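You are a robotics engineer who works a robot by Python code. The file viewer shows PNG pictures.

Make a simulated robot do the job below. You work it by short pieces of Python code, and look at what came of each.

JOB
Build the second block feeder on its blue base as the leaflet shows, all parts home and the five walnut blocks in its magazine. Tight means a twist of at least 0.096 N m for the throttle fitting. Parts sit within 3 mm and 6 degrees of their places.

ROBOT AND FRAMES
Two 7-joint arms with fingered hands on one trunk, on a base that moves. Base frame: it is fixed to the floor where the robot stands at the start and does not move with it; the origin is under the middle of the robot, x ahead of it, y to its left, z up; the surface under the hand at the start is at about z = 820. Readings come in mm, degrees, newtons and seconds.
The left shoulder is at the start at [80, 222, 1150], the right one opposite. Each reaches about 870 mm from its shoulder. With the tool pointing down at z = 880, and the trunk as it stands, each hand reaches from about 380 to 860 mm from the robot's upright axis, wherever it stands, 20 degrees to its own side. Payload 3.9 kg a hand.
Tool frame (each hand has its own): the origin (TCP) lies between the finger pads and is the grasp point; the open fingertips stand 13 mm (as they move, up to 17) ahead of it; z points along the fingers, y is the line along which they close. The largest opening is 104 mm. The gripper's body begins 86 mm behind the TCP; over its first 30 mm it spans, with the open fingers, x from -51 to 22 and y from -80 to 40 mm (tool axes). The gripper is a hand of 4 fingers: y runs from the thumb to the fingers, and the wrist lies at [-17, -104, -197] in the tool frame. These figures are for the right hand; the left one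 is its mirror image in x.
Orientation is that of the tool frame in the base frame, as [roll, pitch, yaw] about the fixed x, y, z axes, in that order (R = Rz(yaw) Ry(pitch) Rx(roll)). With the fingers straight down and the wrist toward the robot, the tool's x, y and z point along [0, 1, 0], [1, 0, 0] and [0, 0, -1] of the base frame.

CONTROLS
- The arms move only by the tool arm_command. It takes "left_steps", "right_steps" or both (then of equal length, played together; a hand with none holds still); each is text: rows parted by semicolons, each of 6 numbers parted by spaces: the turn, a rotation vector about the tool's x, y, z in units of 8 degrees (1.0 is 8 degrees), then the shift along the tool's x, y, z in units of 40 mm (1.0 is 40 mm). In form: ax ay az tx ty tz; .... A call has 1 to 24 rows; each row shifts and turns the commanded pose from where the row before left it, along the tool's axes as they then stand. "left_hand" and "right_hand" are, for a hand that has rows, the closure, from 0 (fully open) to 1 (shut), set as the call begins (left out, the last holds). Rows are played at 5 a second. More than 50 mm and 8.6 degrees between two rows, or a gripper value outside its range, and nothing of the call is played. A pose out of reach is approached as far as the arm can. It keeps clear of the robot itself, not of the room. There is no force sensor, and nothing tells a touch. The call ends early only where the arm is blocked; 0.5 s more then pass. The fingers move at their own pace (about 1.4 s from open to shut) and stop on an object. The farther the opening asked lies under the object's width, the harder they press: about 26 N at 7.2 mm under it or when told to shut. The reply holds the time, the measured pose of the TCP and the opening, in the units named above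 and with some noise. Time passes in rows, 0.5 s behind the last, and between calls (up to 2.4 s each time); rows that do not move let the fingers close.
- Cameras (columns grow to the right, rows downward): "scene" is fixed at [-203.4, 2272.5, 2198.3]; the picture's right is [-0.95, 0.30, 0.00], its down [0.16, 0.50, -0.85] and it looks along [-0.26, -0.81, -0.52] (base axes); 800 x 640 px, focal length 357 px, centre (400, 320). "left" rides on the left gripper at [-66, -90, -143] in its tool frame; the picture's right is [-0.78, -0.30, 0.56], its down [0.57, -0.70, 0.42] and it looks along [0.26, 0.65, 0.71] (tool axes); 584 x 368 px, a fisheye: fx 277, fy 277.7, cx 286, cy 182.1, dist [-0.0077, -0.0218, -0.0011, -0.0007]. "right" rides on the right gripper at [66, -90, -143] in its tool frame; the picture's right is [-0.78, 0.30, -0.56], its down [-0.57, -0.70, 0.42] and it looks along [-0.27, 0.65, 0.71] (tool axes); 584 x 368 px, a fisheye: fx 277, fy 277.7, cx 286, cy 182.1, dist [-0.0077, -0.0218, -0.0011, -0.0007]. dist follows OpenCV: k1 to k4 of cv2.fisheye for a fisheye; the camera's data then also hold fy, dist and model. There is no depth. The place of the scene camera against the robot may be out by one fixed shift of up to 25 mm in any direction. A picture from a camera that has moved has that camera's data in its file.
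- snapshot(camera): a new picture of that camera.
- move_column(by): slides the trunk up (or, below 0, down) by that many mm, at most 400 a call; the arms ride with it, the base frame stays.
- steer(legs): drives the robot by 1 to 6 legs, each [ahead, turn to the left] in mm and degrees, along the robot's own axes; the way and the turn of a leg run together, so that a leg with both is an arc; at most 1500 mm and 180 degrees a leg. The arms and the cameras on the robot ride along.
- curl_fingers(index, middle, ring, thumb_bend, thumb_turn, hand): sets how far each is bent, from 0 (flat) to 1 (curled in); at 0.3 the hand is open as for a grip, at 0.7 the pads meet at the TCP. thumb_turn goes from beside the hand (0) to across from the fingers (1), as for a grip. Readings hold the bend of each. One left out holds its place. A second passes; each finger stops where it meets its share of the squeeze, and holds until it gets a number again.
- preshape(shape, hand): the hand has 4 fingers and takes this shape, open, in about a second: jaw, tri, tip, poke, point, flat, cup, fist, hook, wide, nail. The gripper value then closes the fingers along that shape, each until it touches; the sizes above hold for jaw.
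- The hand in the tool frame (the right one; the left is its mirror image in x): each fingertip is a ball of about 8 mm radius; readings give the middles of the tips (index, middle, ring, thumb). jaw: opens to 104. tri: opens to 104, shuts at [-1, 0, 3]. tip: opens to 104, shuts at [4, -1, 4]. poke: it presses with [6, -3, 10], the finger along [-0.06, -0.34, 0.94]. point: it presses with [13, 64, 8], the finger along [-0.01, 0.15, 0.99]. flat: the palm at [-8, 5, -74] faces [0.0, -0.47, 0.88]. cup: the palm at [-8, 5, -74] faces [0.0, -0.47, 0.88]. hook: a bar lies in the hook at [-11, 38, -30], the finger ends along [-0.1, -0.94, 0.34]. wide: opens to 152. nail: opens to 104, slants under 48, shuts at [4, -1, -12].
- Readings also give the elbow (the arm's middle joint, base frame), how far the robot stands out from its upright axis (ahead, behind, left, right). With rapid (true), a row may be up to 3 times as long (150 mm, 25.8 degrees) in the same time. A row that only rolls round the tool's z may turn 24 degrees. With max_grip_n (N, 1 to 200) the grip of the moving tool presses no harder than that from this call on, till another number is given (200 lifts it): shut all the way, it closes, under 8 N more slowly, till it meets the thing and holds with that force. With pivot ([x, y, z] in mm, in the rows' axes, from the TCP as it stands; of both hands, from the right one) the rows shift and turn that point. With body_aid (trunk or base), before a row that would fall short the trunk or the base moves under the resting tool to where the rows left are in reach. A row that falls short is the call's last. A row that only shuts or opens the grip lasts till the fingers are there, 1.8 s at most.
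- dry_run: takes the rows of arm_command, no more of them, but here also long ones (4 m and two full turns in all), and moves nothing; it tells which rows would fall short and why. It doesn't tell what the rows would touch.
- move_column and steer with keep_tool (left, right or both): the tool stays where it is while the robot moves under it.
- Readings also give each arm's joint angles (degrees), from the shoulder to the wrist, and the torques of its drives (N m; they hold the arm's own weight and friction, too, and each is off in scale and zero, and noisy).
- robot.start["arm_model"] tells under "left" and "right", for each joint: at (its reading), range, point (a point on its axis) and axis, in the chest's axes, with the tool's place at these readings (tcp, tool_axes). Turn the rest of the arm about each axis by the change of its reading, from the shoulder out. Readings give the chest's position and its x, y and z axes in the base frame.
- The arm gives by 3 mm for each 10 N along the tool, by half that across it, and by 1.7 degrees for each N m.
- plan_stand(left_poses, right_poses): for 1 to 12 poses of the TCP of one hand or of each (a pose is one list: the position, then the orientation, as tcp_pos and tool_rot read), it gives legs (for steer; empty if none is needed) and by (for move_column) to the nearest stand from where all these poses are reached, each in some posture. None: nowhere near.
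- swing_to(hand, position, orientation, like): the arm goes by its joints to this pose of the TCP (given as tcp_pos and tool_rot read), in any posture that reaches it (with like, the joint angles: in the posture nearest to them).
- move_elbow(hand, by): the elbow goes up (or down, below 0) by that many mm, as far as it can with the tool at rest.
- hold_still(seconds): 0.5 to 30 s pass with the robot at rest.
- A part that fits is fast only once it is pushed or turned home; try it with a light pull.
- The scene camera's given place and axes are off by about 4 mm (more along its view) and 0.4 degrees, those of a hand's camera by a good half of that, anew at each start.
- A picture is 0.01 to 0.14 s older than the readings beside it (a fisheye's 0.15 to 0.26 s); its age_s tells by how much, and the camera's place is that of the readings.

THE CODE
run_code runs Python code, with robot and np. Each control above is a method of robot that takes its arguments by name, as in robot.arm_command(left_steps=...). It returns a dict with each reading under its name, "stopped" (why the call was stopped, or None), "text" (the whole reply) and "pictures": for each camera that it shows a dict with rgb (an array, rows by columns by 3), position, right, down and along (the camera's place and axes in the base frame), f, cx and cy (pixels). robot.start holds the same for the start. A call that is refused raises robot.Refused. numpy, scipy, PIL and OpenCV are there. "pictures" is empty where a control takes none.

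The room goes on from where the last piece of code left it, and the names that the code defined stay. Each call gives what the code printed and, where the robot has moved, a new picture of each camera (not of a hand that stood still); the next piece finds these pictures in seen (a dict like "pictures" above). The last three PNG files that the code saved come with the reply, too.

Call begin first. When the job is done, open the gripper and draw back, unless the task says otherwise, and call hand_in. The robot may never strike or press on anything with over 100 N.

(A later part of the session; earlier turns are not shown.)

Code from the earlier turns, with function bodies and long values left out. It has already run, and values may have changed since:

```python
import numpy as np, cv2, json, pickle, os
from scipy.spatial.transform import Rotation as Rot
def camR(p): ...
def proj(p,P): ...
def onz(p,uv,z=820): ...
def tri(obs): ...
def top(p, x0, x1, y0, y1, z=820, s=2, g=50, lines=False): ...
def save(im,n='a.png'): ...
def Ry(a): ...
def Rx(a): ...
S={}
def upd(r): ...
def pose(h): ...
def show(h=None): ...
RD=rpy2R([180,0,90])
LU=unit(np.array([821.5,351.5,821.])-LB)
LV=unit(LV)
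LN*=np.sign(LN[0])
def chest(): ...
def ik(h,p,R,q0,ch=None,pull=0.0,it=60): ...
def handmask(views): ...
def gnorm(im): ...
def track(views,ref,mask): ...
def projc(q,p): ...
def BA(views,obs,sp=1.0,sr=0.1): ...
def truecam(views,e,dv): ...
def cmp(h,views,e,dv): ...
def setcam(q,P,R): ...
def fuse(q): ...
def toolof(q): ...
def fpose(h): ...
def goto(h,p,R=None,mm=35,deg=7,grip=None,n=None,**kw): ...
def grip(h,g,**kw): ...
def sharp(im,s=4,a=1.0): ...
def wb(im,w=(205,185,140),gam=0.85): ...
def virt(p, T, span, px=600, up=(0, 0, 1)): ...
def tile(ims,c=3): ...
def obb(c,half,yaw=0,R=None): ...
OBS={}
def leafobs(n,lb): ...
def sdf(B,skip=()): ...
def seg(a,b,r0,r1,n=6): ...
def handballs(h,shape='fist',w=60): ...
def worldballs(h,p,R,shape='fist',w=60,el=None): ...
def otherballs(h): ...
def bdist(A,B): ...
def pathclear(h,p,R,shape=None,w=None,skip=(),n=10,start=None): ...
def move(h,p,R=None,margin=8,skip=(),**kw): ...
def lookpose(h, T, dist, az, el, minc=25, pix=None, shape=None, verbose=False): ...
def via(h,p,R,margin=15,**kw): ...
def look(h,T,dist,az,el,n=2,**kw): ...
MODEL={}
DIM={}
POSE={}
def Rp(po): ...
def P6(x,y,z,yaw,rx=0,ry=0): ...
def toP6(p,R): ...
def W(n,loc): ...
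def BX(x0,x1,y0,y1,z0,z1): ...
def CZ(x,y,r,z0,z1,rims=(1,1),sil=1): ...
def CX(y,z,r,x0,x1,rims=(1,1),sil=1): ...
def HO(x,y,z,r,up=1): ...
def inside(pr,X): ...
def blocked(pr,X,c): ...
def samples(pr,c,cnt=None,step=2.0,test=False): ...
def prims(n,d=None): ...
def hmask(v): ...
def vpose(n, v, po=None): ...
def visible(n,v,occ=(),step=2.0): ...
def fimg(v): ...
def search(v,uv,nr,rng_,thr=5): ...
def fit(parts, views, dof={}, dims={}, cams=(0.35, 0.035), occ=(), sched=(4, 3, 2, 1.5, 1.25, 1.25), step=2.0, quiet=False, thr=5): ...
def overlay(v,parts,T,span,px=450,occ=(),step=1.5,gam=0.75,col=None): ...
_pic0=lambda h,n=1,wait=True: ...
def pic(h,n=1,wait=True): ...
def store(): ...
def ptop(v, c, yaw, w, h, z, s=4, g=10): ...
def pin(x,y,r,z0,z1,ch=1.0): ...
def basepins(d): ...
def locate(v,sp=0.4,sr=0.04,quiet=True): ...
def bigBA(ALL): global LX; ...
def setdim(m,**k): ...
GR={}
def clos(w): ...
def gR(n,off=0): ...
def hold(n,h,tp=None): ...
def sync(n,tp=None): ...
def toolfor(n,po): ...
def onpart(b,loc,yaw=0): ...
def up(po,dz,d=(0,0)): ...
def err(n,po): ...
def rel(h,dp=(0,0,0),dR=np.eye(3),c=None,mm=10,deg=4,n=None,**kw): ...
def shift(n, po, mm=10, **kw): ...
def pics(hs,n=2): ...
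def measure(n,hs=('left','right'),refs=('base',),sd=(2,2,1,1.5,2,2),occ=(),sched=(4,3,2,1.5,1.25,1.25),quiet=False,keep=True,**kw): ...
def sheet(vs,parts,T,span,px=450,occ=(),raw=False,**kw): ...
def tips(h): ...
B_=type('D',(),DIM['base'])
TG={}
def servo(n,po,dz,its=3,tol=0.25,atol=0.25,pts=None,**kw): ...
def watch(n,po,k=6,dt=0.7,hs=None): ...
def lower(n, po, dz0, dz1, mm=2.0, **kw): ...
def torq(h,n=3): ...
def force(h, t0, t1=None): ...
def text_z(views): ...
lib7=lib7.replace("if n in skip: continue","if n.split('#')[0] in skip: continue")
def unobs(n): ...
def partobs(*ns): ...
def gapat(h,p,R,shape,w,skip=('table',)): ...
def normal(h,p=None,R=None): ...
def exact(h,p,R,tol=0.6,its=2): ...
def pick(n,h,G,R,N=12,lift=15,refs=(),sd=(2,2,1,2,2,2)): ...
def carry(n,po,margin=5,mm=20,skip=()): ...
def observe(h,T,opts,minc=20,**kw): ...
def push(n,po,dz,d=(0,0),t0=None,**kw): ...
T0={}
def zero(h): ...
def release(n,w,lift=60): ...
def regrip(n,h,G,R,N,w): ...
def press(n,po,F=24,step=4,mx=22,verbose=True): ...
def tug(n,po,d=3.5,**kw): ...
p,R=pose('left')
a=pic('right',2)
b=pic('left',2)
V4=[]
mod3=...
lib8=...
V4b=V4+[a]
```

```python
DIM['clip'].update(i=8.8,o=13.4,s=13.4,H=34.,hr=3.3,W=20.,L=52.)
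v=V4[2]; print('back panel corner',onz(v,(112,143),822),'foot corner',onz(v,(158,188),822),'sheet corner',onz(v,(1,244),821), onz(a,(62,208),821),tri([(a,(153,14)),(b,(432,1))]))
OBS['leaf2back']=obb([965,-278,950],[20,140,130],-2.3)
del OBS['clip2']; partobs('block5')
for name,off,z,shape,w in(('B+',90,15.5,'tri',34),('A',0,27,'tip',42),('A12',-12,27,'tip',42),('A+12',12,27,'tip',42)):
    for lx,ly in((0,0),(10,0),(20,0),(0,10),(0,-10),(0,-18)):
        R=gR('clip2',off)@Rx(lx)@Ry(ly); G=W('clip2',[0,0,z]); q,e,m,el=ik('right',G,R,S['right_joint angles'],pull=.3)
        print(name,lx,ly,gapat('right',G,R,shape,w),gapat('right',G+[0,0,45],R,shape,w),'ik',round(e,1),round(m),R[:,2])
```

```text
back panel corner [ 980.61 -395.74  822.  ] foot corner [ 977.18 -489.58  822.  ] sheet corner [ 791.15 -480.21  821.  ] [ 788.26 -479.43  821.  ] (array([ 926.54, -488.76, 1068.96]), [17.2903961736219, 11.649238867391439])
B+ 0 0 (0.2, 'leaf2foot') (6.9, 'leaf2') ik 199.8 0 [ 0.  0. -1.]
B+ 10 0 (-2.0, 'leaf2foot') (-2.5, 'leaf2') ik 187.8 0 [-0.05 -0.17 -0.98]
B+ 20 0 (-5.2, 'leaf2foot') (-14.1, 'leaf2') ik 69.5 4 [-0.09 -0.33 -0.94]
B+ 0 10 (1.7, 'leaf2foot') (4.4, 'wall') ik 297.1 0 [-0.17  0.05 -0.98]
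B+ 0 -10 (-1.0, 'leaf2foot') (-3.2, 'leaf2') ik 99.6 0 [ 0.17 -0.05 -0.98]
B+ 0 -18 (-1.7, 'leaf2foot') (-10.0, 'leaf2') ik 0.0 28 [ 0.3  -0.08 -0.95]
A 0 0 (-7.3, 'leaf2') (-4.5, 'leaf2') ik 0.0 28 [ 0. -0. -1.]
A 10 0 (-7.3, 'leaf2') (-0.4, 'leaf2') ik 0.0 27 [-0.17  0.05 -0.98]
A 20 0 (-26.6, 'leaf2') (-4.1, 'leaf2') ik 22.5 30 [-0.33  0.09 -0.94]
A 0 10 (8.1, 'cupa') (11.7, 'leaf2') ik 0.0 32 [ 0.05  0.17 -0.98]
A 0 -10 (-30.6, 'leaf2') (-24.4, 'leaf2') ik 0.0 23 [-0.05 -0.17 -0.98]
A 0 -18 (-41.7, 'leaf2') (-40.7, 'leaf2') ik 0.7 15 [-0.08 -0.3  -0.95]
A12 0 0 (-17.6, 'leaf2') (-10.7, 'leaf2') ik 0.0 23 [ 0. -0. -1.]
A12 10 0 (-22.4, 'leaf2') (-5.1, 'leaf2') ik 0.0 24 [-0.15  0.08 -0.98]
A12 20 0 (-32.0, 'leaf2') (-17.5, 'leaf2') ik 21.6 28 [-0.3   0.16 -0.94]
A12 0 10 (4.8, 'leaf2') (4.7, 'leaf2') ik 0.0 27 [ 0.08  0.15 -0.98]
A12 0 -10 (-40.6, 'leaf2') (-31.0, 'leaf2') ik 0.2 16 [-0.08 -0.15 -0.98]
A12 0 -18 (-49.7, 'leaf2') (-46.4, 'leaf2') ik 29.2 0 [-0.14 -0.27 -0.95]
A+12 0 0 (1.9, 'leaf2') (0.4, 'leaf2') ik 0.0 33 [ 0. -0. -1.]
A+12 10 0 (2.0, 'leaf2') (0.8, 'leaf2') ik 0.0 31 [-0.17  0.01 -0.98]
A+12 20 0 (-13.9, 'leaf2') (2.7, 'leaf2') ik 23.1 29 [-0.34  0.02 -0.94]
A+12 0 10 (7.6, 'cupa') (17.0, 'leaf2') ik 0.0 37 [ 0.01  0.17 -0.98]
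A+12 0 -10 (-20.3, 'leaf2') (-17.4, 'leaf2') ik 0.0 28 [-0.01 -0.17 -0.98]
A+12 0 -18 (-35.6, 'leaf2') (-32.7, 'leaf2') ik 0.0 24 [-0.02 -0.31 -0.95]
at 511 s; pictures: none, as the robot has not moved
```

```python
lib7=lib7.replace("""        q=np.abs((B[:,:3]-c)@R)-hf; d=""","""        q=np.abs((B[:,:3]-c)@R)-hf if R is not None else np.c_[np.linalg.norm(B[:,:2]-c[:2],axis=1)-hf[0],np.abs(B[:,2]-c[2])-hf[2]]; d=""").replace("OBS={}\n","OBS=globals().get('OBS',{})\n")
_O=dict(OBS); open('lib7.py','w').write(lib7); exec(lib7); OBS.update(_O)
def cylobs(n,x,y,r,z1,z0=820): OBS[n]=(np.array([x,y,(z0+z1)/2]),None,np.array([r,r,(z1-z0)/2]))
MODEL['cup']=lambda d:[CZ(0,0,d.r,-3,0,rims=(0,1),sil=0)]; setdim('cup',r=15)
POSE['cup1']=P6(940,-570,848,0); POSE['cup2']=P6(937,-629,848,0); GAM[0]=.8
for v in V4b: v.pop('fimg',None)
fit(['cup1','cup2'],V4b,dof={'cup1':[3,3,4,0,0,0],'cup2':[3,3,4,0,0,0]},dims={'cup':{'r':2}},cams=None,sched=(5,4,3,2,1.5))
cylobs('cupa',*POSE['cup1'][:2],DIM['cup']['r']+.5,POSE['cup1'][2]+1); cylobs('cupb',*POSE['cup2'][:2],DIM['cup']['r']+.5,POSE['cup2'][2]+1)
lb2=np.array([789.,-480,821])-LU*418; leafobs('leaf2',lb2); OBS['leaf2']=(lb2+LU*209+LV*152+LN*3,np.array([LU,LV,LN]).T,np.array([210,153,5.]))
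for off in(0,5):
  for ly in(8,12,15):
    R=gR('clip2',off)@Ry(ly); G=W('clip2',[0,0,26.5])
    print(off,ly,[gapat('right',G-R[:,2]*d,R,'tri',40) for d in(0,20,45,80)],[gapat('right',G+[0,0,d],R,'tri',28) for d in(20,60)])
ims=[]
for v in(V4[1],V4[2],a):
    im=wb(v['rgb']).copy()
    for u in proj(v,lb2+LU*419+LV*np.linspace(0,305,30)[:,None]).round().astype(int): cv2.circle(im,tuple(map(int,u)),1,(255,0,0),-1)
    ims.append(im[:260,:300])
save(tile(ims))
```

```text
cup1 [ 943.66 -569.09  847.26    0.      0.      0.  ] sd [0.16 0.09 0.19 0.   0.   0.  ] n 240 inl 0.76
cup2 [ 941.08 -629.43  847.11    0.      0.      0.  ] sd [0.21 0.12 0.22 0.   0.   0.  ] n 144 inl 0.85
cup {'r': 14.94}
0 8 [(3.1, 'cupa'), (10.3, 'cupa'), (17.3, 'leaf2'), (24.1, 'leaf2')] [(12.5, 'leaf2'), (11.3, 'leaf2')]
0 12 [(2.5, 'cupa'), (9.0, 'cupa'), (26.4, 'wall'), (28.0, 'wall')] [(14.6, 'cupa'), (17.4, 'leaf2')]
0 15 [(2.0, 'cupa'), (8.1, 'cupa'), (27.4, 'wall'), (29.5, 'wall')] [(14.6, 'cupa'), (20.8, 'leaf2')]
5 8 [(5.6, 'cupa'), (11.6, 'cupa'), (19.6, 'leaf2'), (24.8, 'wall')] [(14.5, 'leaf2'), (13.5, 'leaf2')]
5 12 [(5.0, 'cupa'), (10.2, 'cupa'), (25.0, 'wall'), (26.0, 'wall')] [(15.6, 'cupa'), (20.1, 'leaf2')]
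5 15 [(4.6, 'cupa'), (9.3, 'cupa'), (25.6, 'wall'), (26.9, 'wall')] [(15.6, 'cupa'), (24.2, 'leaf2')]
at 511 s; pictures: a.png
```

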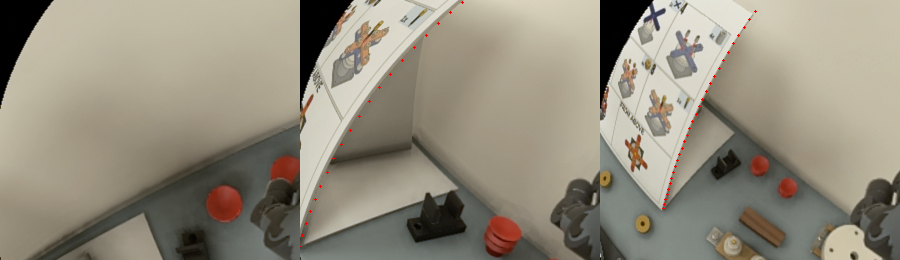

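```python
R=gR('clip2',3)@Ry(10); G=W('clip2',[0,0,27])
p,R0=pose('right'); print(via('right',G-R[:,2]*150+[-30,0,0],R) is not None)
upd(robot.preshape(shape='tri',hand='right')); grip('right',clos(37),max_grip_n=8)
move('right',G-R[:,2]*90,R,mm=20); move('right',G-R[:,2]*40,R,mm=15); GAM[0]=.55
vs=measure('clip2',['right'],refs=('cup1',),sd=(2,2,0,2,0,0),step=1.2,thr=3); show('right')
sheet(vs,['clip2','cup1'],W('clip2',[0,0,30]),130,600,gam=.5)
```

```text
True
clip2 [ 912.42 -523.87  819.83 -109.38    0.      0.  ] leaf [0]
right [911.0, -527.5, 886.6] [-180.0, -10.1, 77.4] w 37.3 q [45.2, 13.5, -45.1, 63.7, 13.8, -59.9, 64.4] elb [490.6, -717.6, 1084.7]
base [199.6, -469.6, -2.3] chest [198.9, -468.5, 1268.6] t 518.6
at 519 s; pictures: scene, right, a.png
```

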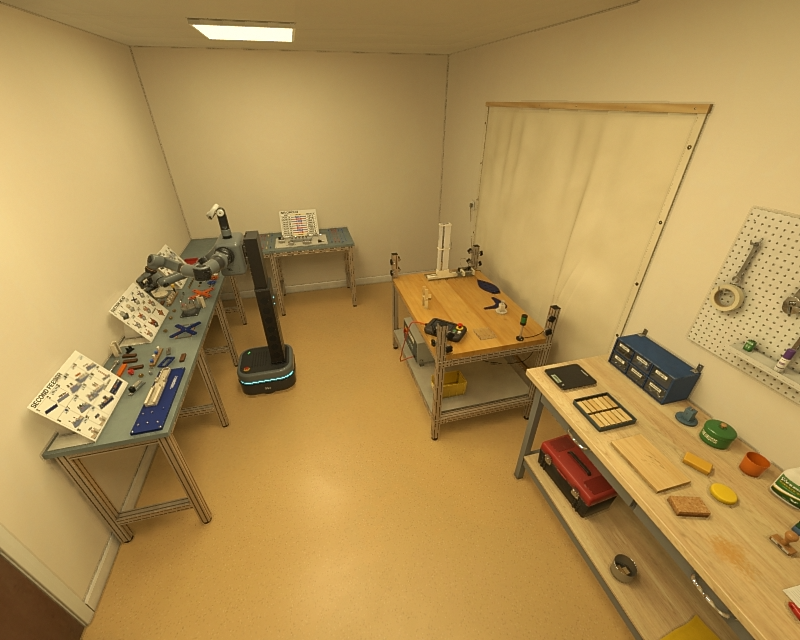

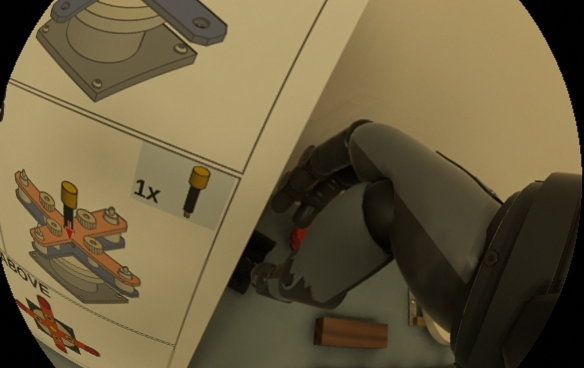

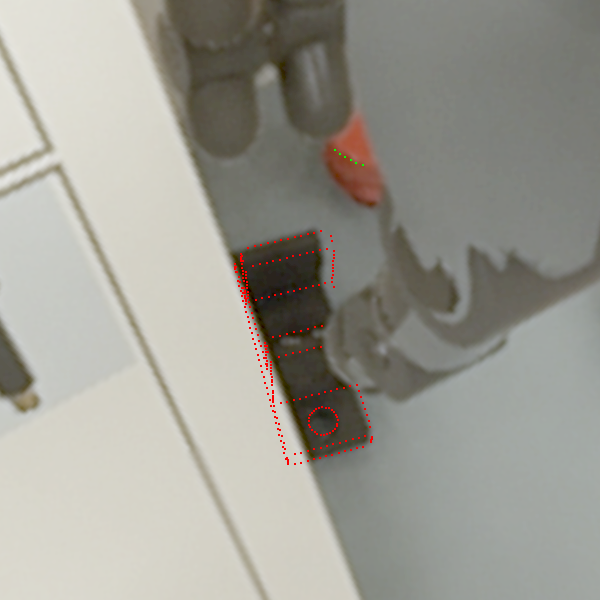

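```python
POSE['clip2']=P6(913.05,-521.28,819.83,-105.66)
exact('right',G-R[:,2]*20,R,0.5,3); goto('right',G,R,mm=5); print(fpose('right')[0]-G)
grip('right',1.0,max_grip_n=9); upd(robot.hold_still(seconds=1)); tips('right'); hold('clip2','right'); v0=pic('right',2)
rel('right',-R[:,2]*15,mm=4); rel('right',-R[:,2]*45,mm=10); tips('right')
p,_=fpose('right'); move('right',p+[-40,-45,45],R,mm=15)
vs=measure('clip2',['right'],refs=(),sd=(2,2,1,4,4,4),step=1.2,thr=3,cams=None)
sheet(vs,['clip2'],W('clip2',[0,0,20]),100,600,gam=.5,raw=True)
```

```text
[0.48 0.55 0.07]
right w 24.4 [[8.8, 18.9, 3.5], [-11.1, 19.3, 4.3], [-30.6, -6.1, -63.0], [-0.1, -21.2, 3.2]] [0.61, 0.62, 1.0, 0.6, 1.0]
right w 24.4 [[8.8, 18.9, 3.5], [-11.1, 19.3, 4.3], [-29.8, -4.4, -65.1], [-0.1, -21.2, 3.2]] [0.61, 0.62, 1.0, 0.6, 1.0]
clip2 [ 869.89 -577.05  924.2  -105.98    2.18   -3.62] leaf [0] in hand [-6.24 -0.72 26.4 ]
at 529 s; pictures: scene, right, a.png
```

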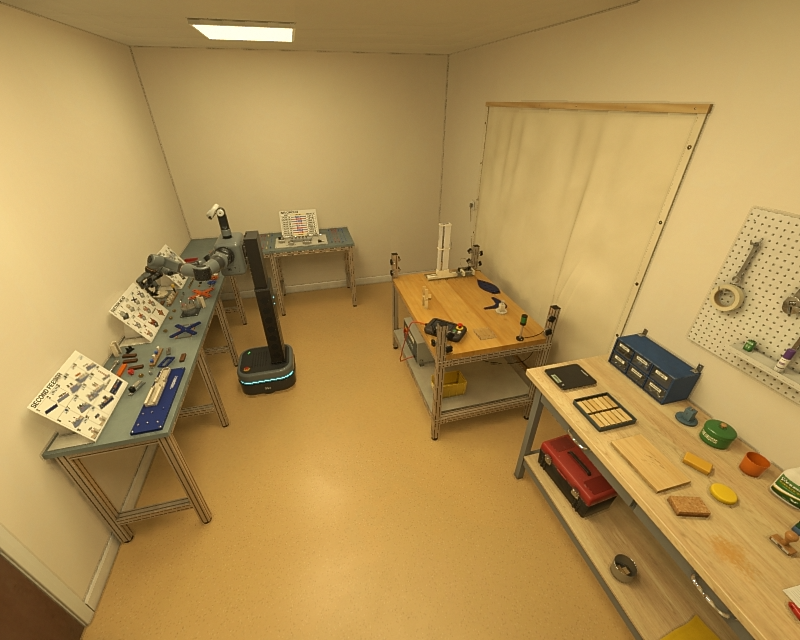

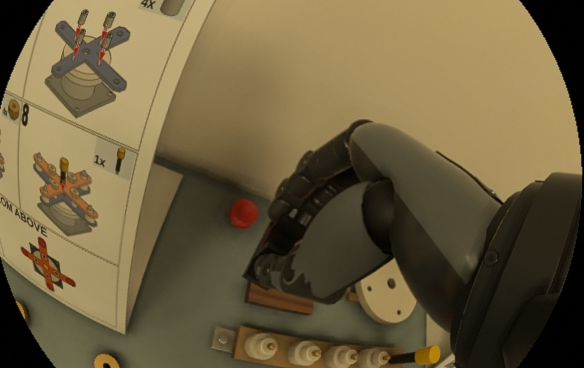

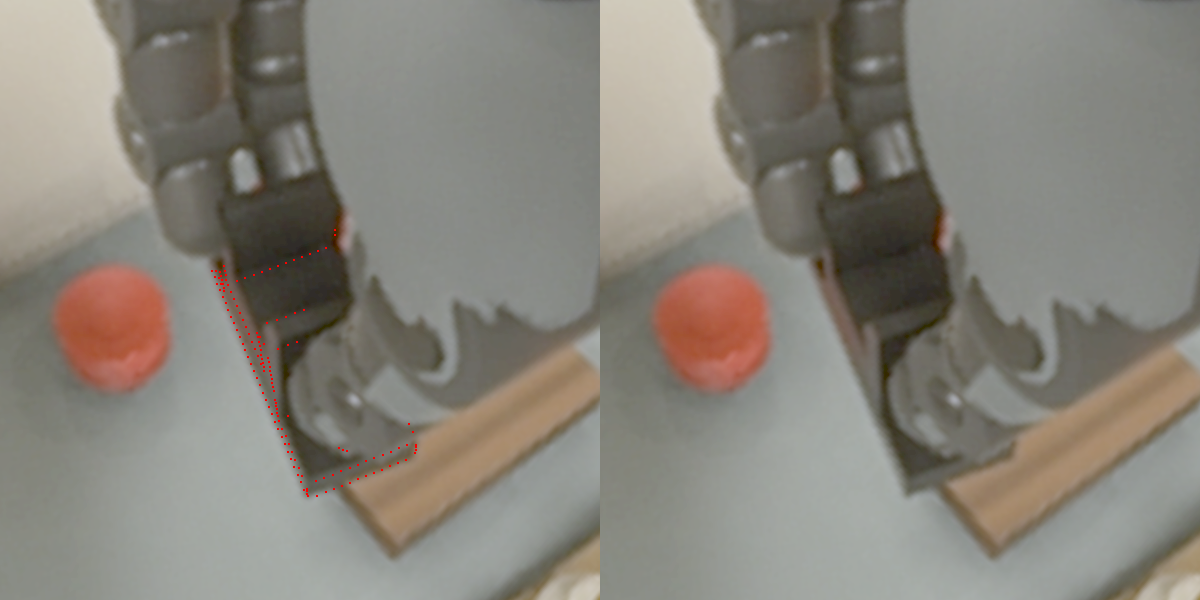

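```python
move('right',[780,-620,1050],RD@Ry(10),mm=25); move('right',[720,-680,1130],RD@Ry(10),mm=25)
def drive(x,y,hd=-2.5,back=0):
    X,Y,H=S['robot x, y, heading']; legs=[]
    if back: legs.append([-back,0]); X-=back*np.cos(np.radians(H)); Y-=back*np.sin(np.radians(H))
    a=np.degrees(np.arctan2(y-Y,x-X)); d=float(np.hypot(x-X,y-Y))
    if abs(a)>110: a=a-180*np.sign(a); d=-d
    legs+=[[0,float(a-H)],[d,0],[0,float(hd-a)]]; upd(robot.steer(legs=legs)); print('at',S['robot x, y, heading'])
drive(110,590,back=90); show(); tips('right'); sync('clip2')
vs=pics(['left','right'])
for v in vs: print(v['nleaf'],v['position']-v['cam00'][0],np.degrees(Rot.from_matrix(camR(v)@v['cam00'][1].T).as_rotvec()))
```

```text
at [102.3, 580.4, -2.6]
left [650.6, 857.7, 1140.0] [-179.9, 0.1, 91.8] w 0.0 q [25.9, 93.9, -19.7, 131.0, 67.0, -68.4, 57.4] elb [261.1, 1076.2, 1299.7]
right [622.2, 366.6, 1128.3] [-179.7, -9.7, 89.7] w 21.4 q [25.3, 45.7, -11.4, 132.0, 45.2, -96.9, 47.7] elb [298.9, 152.8, 1098.8]
base [102.3, 580.4, -2.6] chest [100.9, 580.3, 1268.4] t 547.2
right w 21.4 [[8.1, 15.9, 3.0], [-11.1, 19.3, 4.3], [-29.8, -4.4, -65.1], [0.9, -20.0, 2.4]] [0.64, 0.62, 1.0, 0.62, 1.0]
72 [-0.18 -0.41  0.25] [-0.04 -0.   -0.01]
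164 [-0.22 -0.63  0.14] [ 0.02 -0.02 -0.08]
at 548 s; pictures: scene, right, left
```

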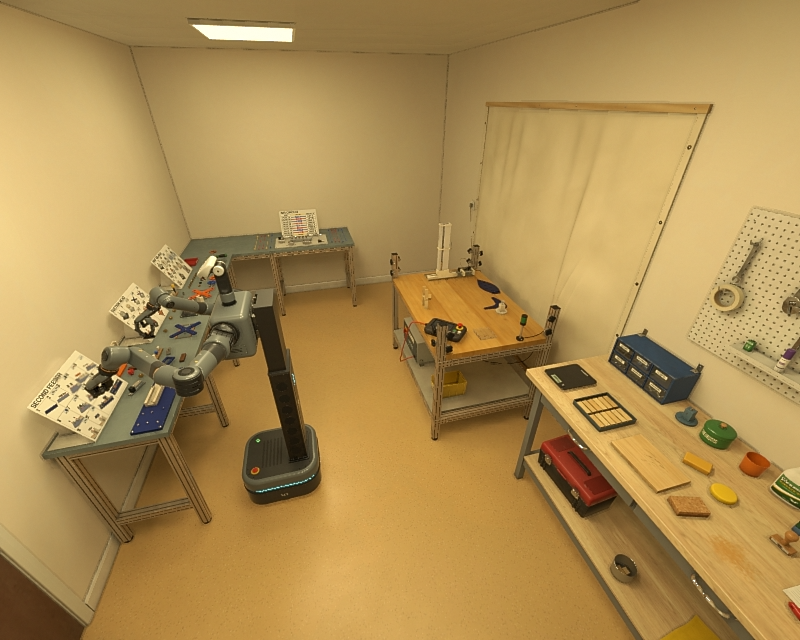

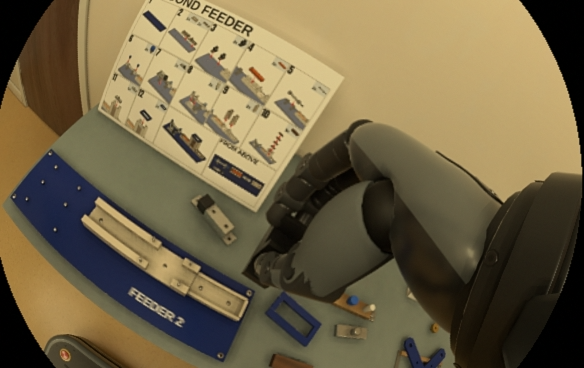

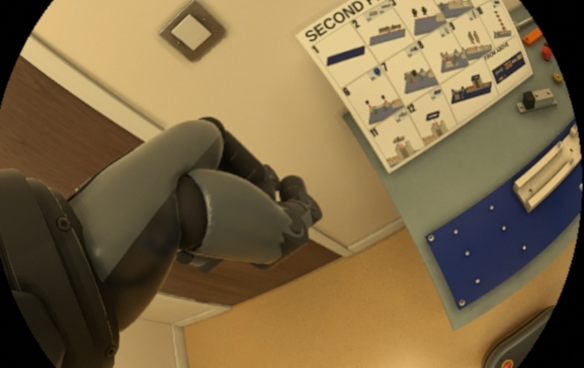

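```python
TG['clip2']=onpart('base',[B_.c2+.1,B_.ya-.3,0.8]); TG['clip1']=onpart('base',[B_.c1+.1,B_.ya-.3,0.8])
carry('clip2',up(TG['clip2'],110),mm=30); carry('clip2',up(TG['clip2'],35),mm=15)
observe('left',W('clip2',[0,0,-5]),[(215,115,22),(215,125,25),(220,105,30),(230,135,30)])
kc=dict(refs=('base','track'),step=1.2,thr=3)
vs=pics(['left','right'],3); sync('clip2',toolof(vs[1])); tips('right')
sheet(vs,['clip2'],W('clip2',[0,0,20]),100,600,gam=.5,raw=True)
```

```text
observer at 215 115 22 [35.2, 63.4, -78.3, 83.4, 43.7, 38.8, 40.5]
right w 20.3 [[7.4, 14.2, 3.5], [-11.1, 17.8, 3.2], [-29.8, -4.4, -65.1], [1.1, -19.2, 3.3]] [0.65, 0.62, 1.0, 0.62, 1.0]
at 555 s; pictures: scene, right, left, a.png
```

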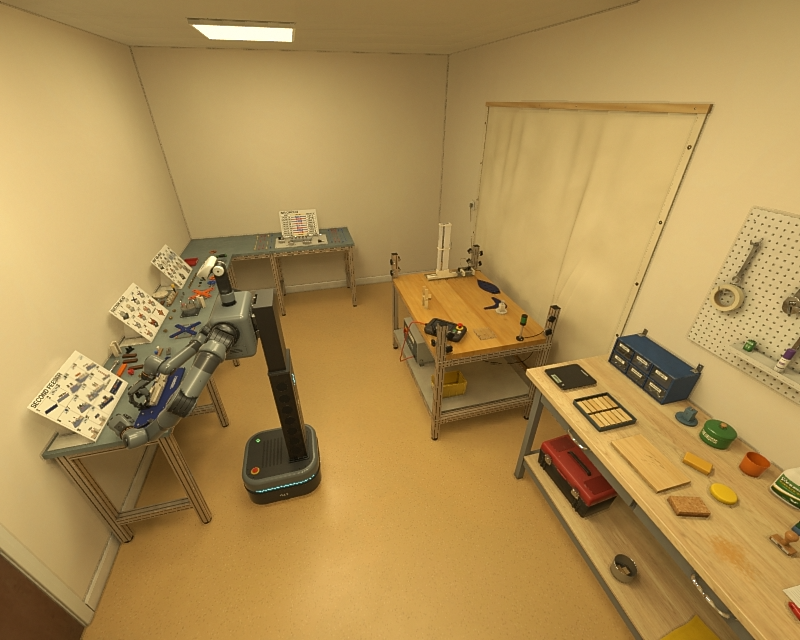

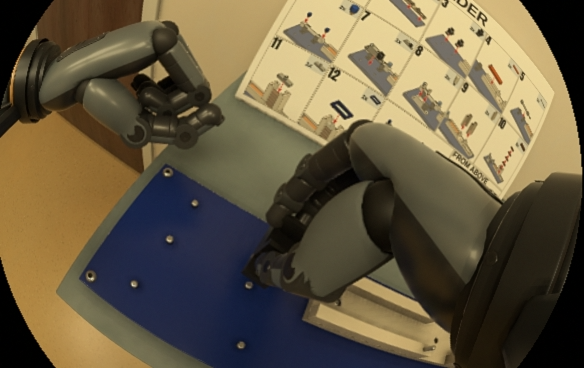

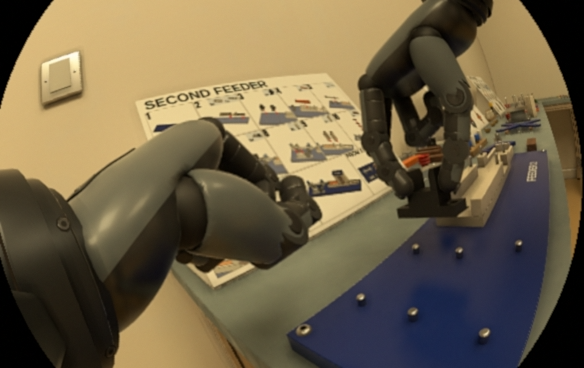

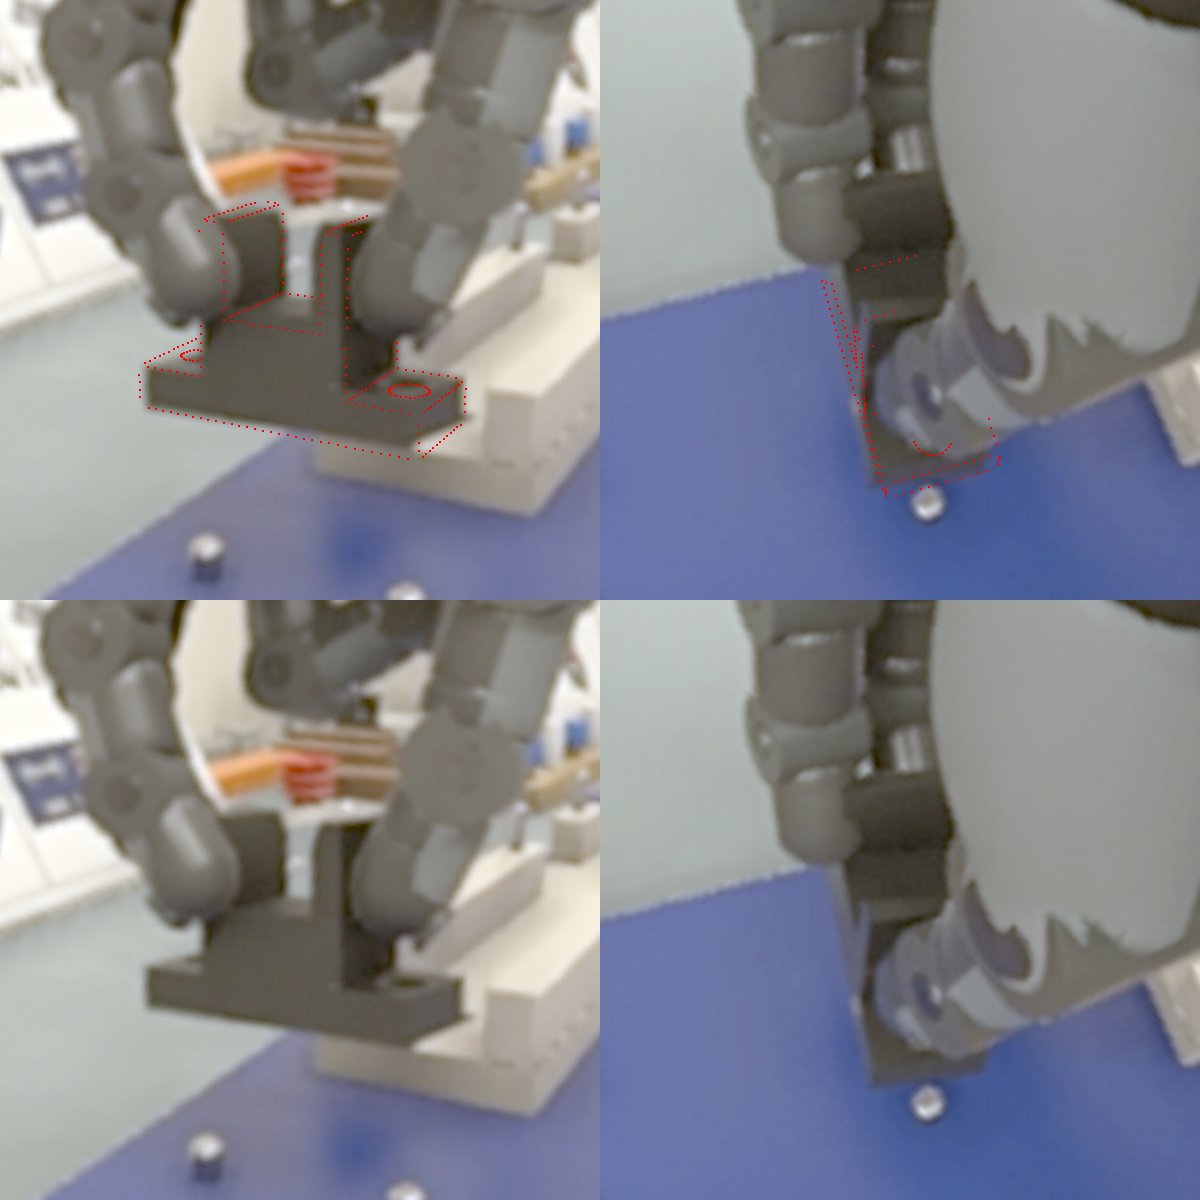

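```python
grip('right',None,max_grip_n=6)
vs=measure('clip2',sd=(2,2,2,5,4,4),sched=(5,4,3,2,1.5,1.25),**kc); print(err('clip2',TG['clip2']))
shift('clip2',up(TG['clip2'],11),mm=8)
vs=measure('clip2',sd=(2,2,2,4,3,3),**kc); print(err('clip2',TG['clip2'])); tips('right')
sheet(vs,['clip2','base'],W('clip2',[0,0,12]),90,600,gam=.5)
```

```text
clip2 [647.99 658.47 871.62 -96.39  -3.41   6.75] leaf [19, 129] in hand [-6.25 -0.33 26.11]
[ 0.12  0.93 35.44 -3.31  6.87 -3.69]
clip2 [648.14 658.47 846.59 -92.44   1.63  -0.73] leaf [21, 112] in hand [-6.42  0.07 26.85]
[ 0.11  1.02 10.42  1.49 -0.73  0.07]
right w 20.2 [[7.4, 14.2, 3.5], [-11.1, 17.8, 3.2], [-29.8, -4.4, -65.1], [0.5, -20.5, 3.5]] [0.65, 0.62, 1.0, 0.63, 1.0]
at 558 s; pictures: scene, right, a.png
```

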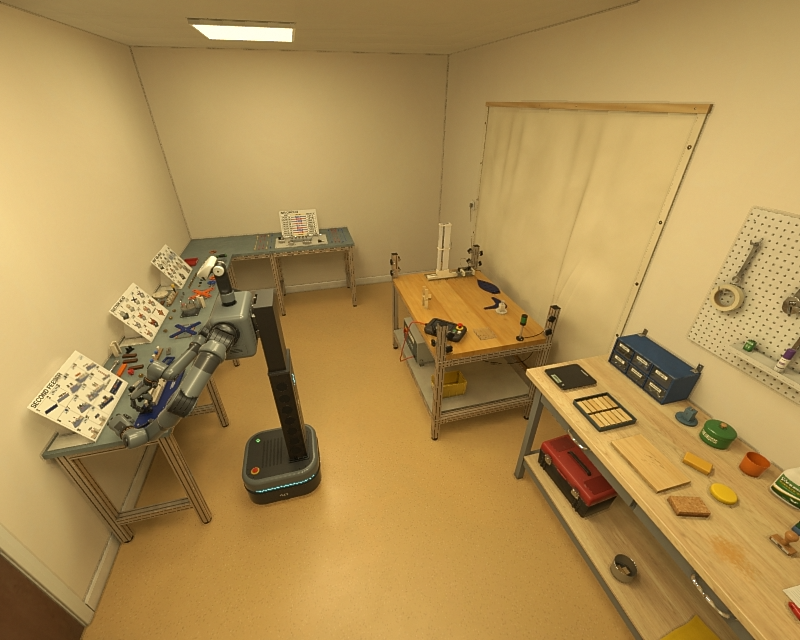

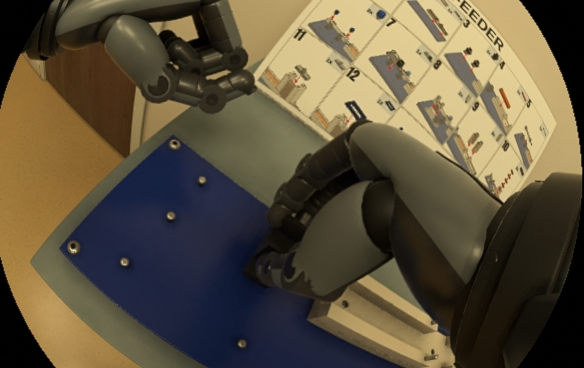

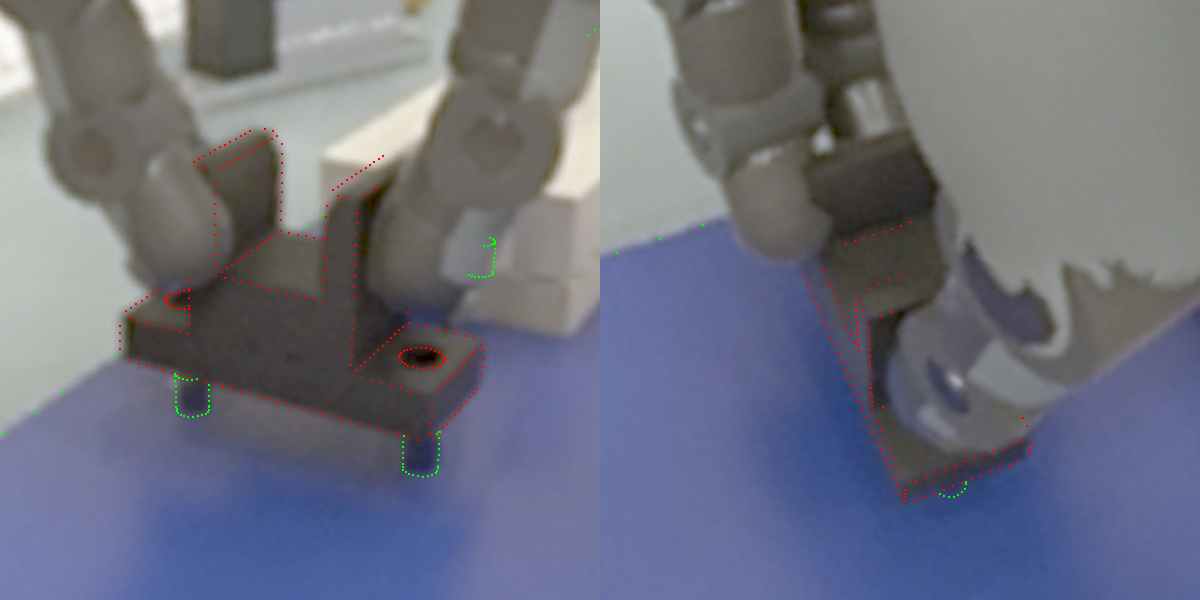

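```python
vs=servo('clip2',TG['clip2'],9.5,its=3,tol=.4,atol=1.2,pts=[[0,20,0],[0,-20,0]],sd=(2,2,2,3,3,3),**kc)
T0['right']=np.array(S['right_joint torques'])
lower('clip2',TG['clip2'],8.5,4)
vs=push('clip2',TG['clip2'],0,**kc)
if err('clip2',TG['clip2'])[2]<5.3: vs=push('clip2',TG['clip2'],4.5,**kc)
sheet(vs,['clip2','base'],W('clip2',[0,0,12]),90,600,gam=.5)
```

```text
clip2 err [-0.55  0.07 10.33 -0.35 -0.4  -0.82] hand [-6.11 -0.01 26.62]
clip2 err [-0.37 -0.87  9.49 -1.18  0.02 -0.55] hand [-5.92 -0.4  26.44]
clip2 err [ 0.29  0.41  9.    0.51 -0.24  0.41] hand [-6.02 -0.19 26.54]
  0.0 [0.3  0.28 4.36 0.09 0.79 0.94] hand [-5.9  -0.08 26.2 ] F [-0.84 -0.39  0.02]
  4.5 [0.48 0.48 0.12 0.41 0.61 0.71] hand [-6.06  0.02 26.26] F [-0.37 -0.16  0.55]
at 565 s; pictures: scene, right, a.png
```

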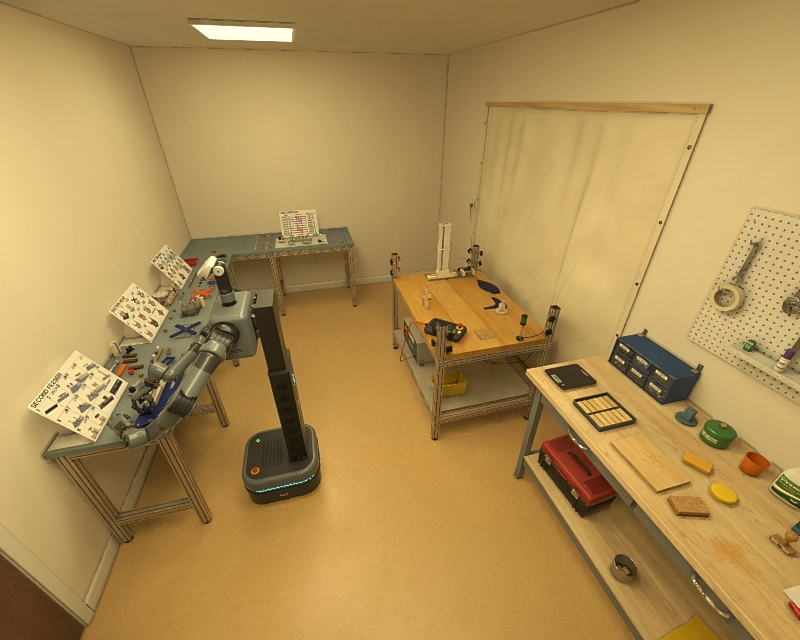

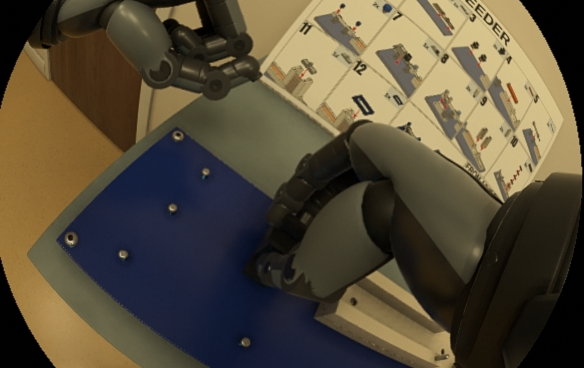

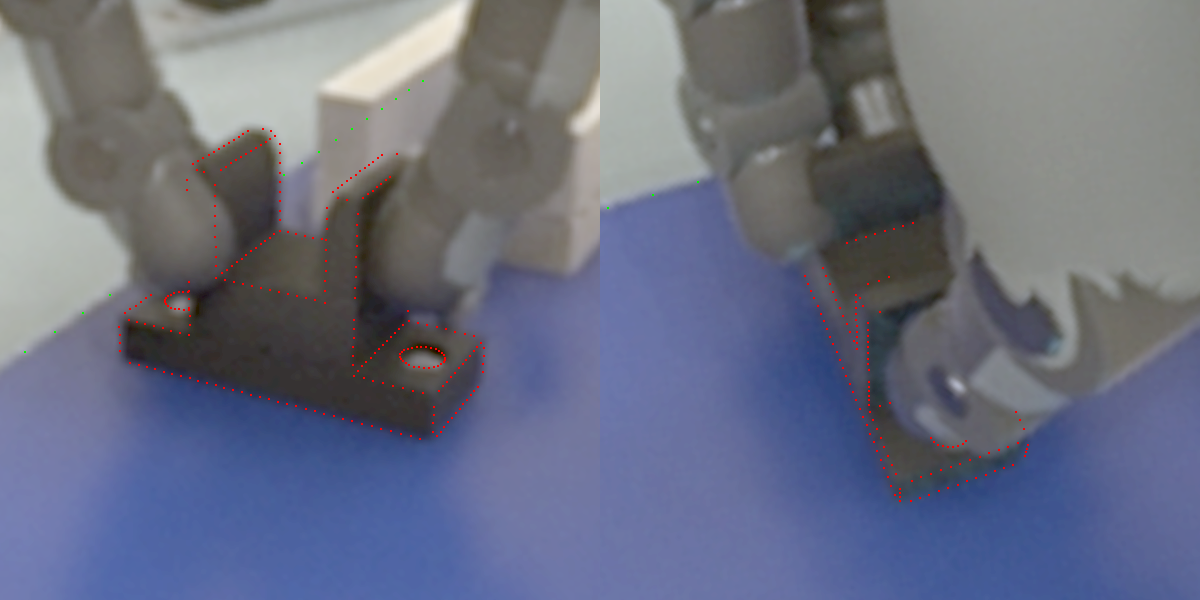

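```python
grip('right',None,max_grip_n=14); z0=fpose('right')[0][2]
d=press('clip2',TG['clip2'],F=20,mx=20); z1=fpose('right')[0][2]; tips('right')
rel('right',[0,0,d-(z0-z1)-.5],mm=3); grip('right',None,max_grip_n=8)
POSE['clip2']=TG['clip2'].copy(); hold('clip2','right')
tug('clip2',TG['clip2'],d=4,**kc)
```

```text
press [(4, [-2.0, -0.7, 7.5], 862.8), (8, [-4.0, -1.5, 14.3], 860.8), (12, [-4.4, -2.6, 19.2], 860.4), (16, [-3.7, -3.3, 22.7], 859.6)]
right w 21.3 [[8.1, 12.2, 3.1], [-11.4, 17.4, 3.1], [-30.0, -4.0, -65.7], [0.3, -18.5, 1.5]] [0.68, 0.63, 1.0, 0.62, 1.0]
tug: before [ 0.32  0.62 -0.11  0.93 -0.02  0.06] [-2.73  1.    5.48] 
     after  [ 0.29  0.76 -0.37  1.   -0.1   0.18] [-2.42  2.06 -0.09] part rose -0.3, hand rose 0.6
at 572 s; pictures: scene, right
```

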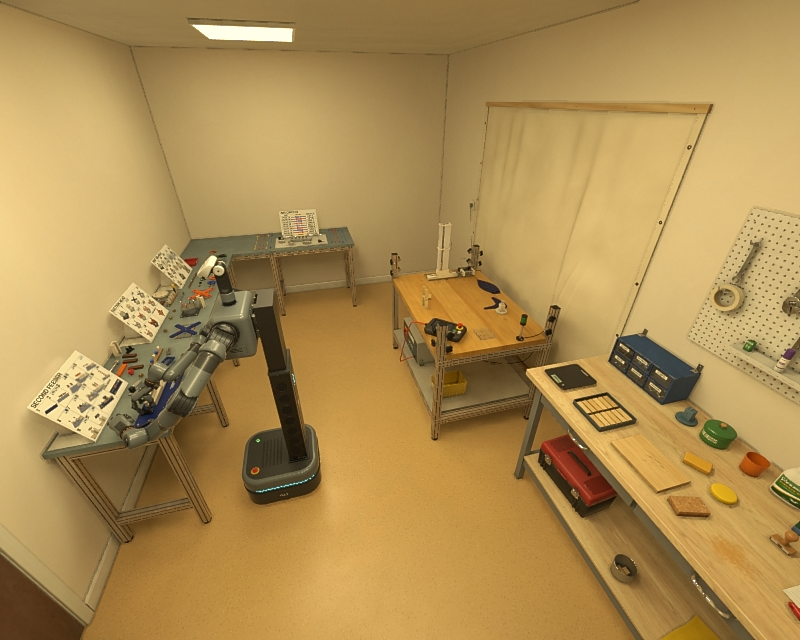

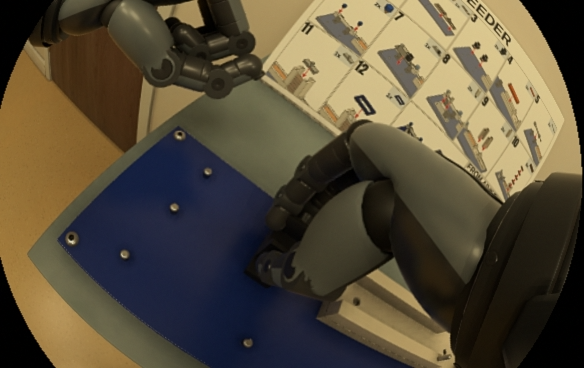

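```python
lib17 = r'''
def relax(h,its=3,fz=0):
    for i in range(its):
        f=force(h,T0[h])-[0,0,fz]
        if np.abs(f).max()<1.3: break
        rel(h,np.clip(f/np.array([3.,3.,1.7]),-12,12),mm=3)
def tug(n,po,F=4.0,**kw):
    h=GR[n][0]; relax(h); measure(n,quiet=True,sd=(1,1,3,1.5,2,2),**kw); e0=err(n,po); f0=force(h,T0[h]); d=0
    for i in range(4):
        rel(h,[0,0,1.5],mm=1.5); d+=1.5; f=force(h,T0[h])
        if f[2]<-F: break
    measure(n,quiet=True,sd=(1,1,3,1.5,2,2),**kw); e=err(n,po)
    print('tug %.1f mm: before'%d,e0,f0,'\n     after ',e,force(h,T0[h]),'part rose %.1f'%(e[2]-e0[2]))
    rel(h,[0,0,-d],mm=1.5); return e[2]-e0[2]
'''
open('lib17.py','w').write(lib17); exec(lib17)
r=tug('clip2',TG['clip2'],**kc)
if r<0.8:
    release('clip2',42,70); vs=measure('clip2',sd=(1,1,1,1,1,1),**kc); print(err('clip2',TG['clip2'])); partobs('clip2'); store()
    sheet(vs,['clip2','base'],W('clip2',[0,0,12]),80,450,gam=.5,raw=True)
```

```text
tug 3.0 mm: before [ 0.27  0.69 -0.25  0.85  0.08  0.14] [ 0.72 -0.53  1.26] 
     after  [ 0.2   0.73 -0.3   0.92  0.26  0.2 ] [-1.27 -1.43 -5.25] part rose -0.1
clip2 [647.61 658.38 836.15 -92.9    0.43   0.17] leaf [20, 87]
[ 0.23  0.47 -0.03  0.29  0.17 -0.4 ]
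at 581 s; pictures: scene, right, a.png
```

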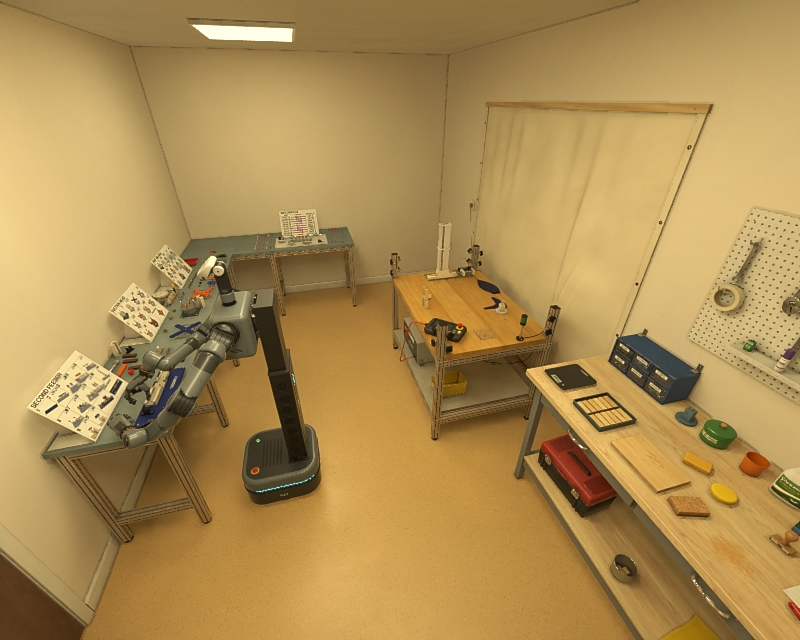

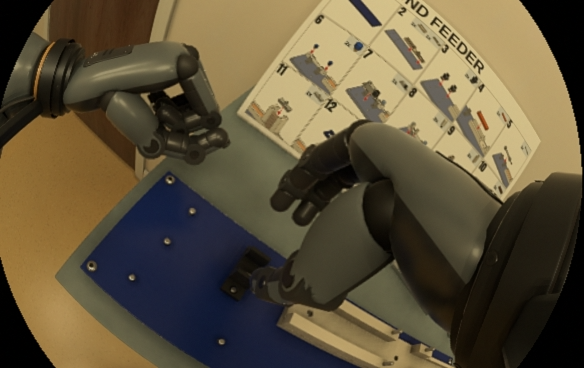

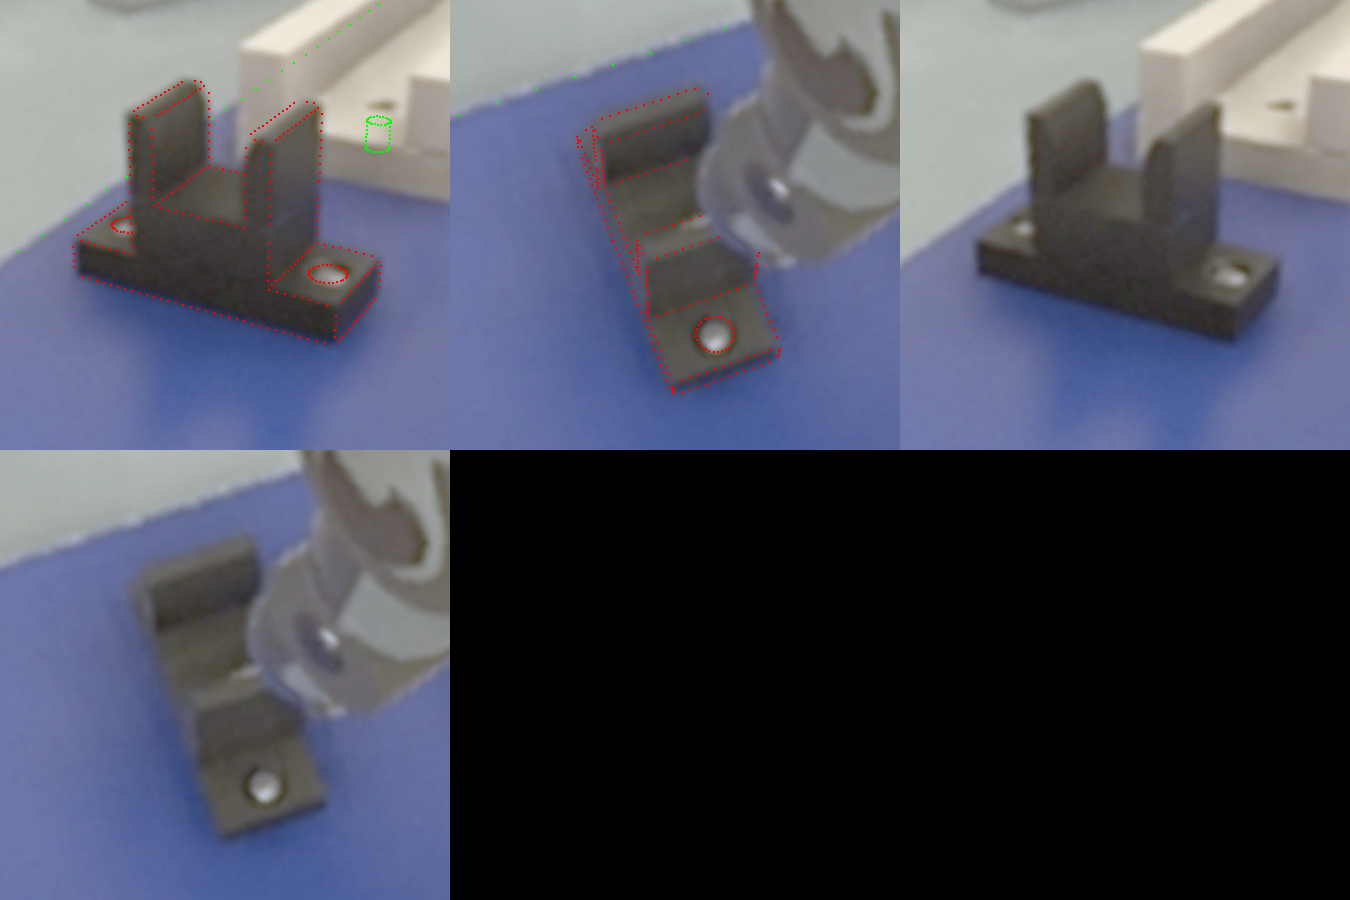

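```python
move('right',[630,380,1100],RD); upd(robot.preshape(shape='fist',hand='right'))
p,R=pose('left'); move('left',p+[0,0,170],R); normal('left',[650,820,1140],RD)
drive(185,260); GAM[0]=.8
V5=[]
for T,d,az,el in [([930,10,850],240,150,55),([930,10,850],240,185,40),([940,15,870],240,170,75),([930,10,850],250,215,50),([920,190,835],230,180,70),([940,200,835],220,180,35),([930,200,835],240,240,50)]:
    v=look('right',T,d,az,el,n=3,minc=22)
    if v: v['T']=T; V5.append(locate(v))
save(tile([wb(virt(v,v['T'],170 if v['T'][1]<100 else 230,450)['rgb'],gam=.6) for v in V5],3))
```

```text
Traceback (most recent call last):
  File "code74", line 3, in <module>
    p,R=pose('left'); move('left',p+[0,0,170],R); normal('left',[650,820,1140],RD)
                                                  ~~~~~~^^^^^^^^^^^^^^^^^^^^^^^^^^
AssertionError
at 586 s; pictures: scene, right, left
```

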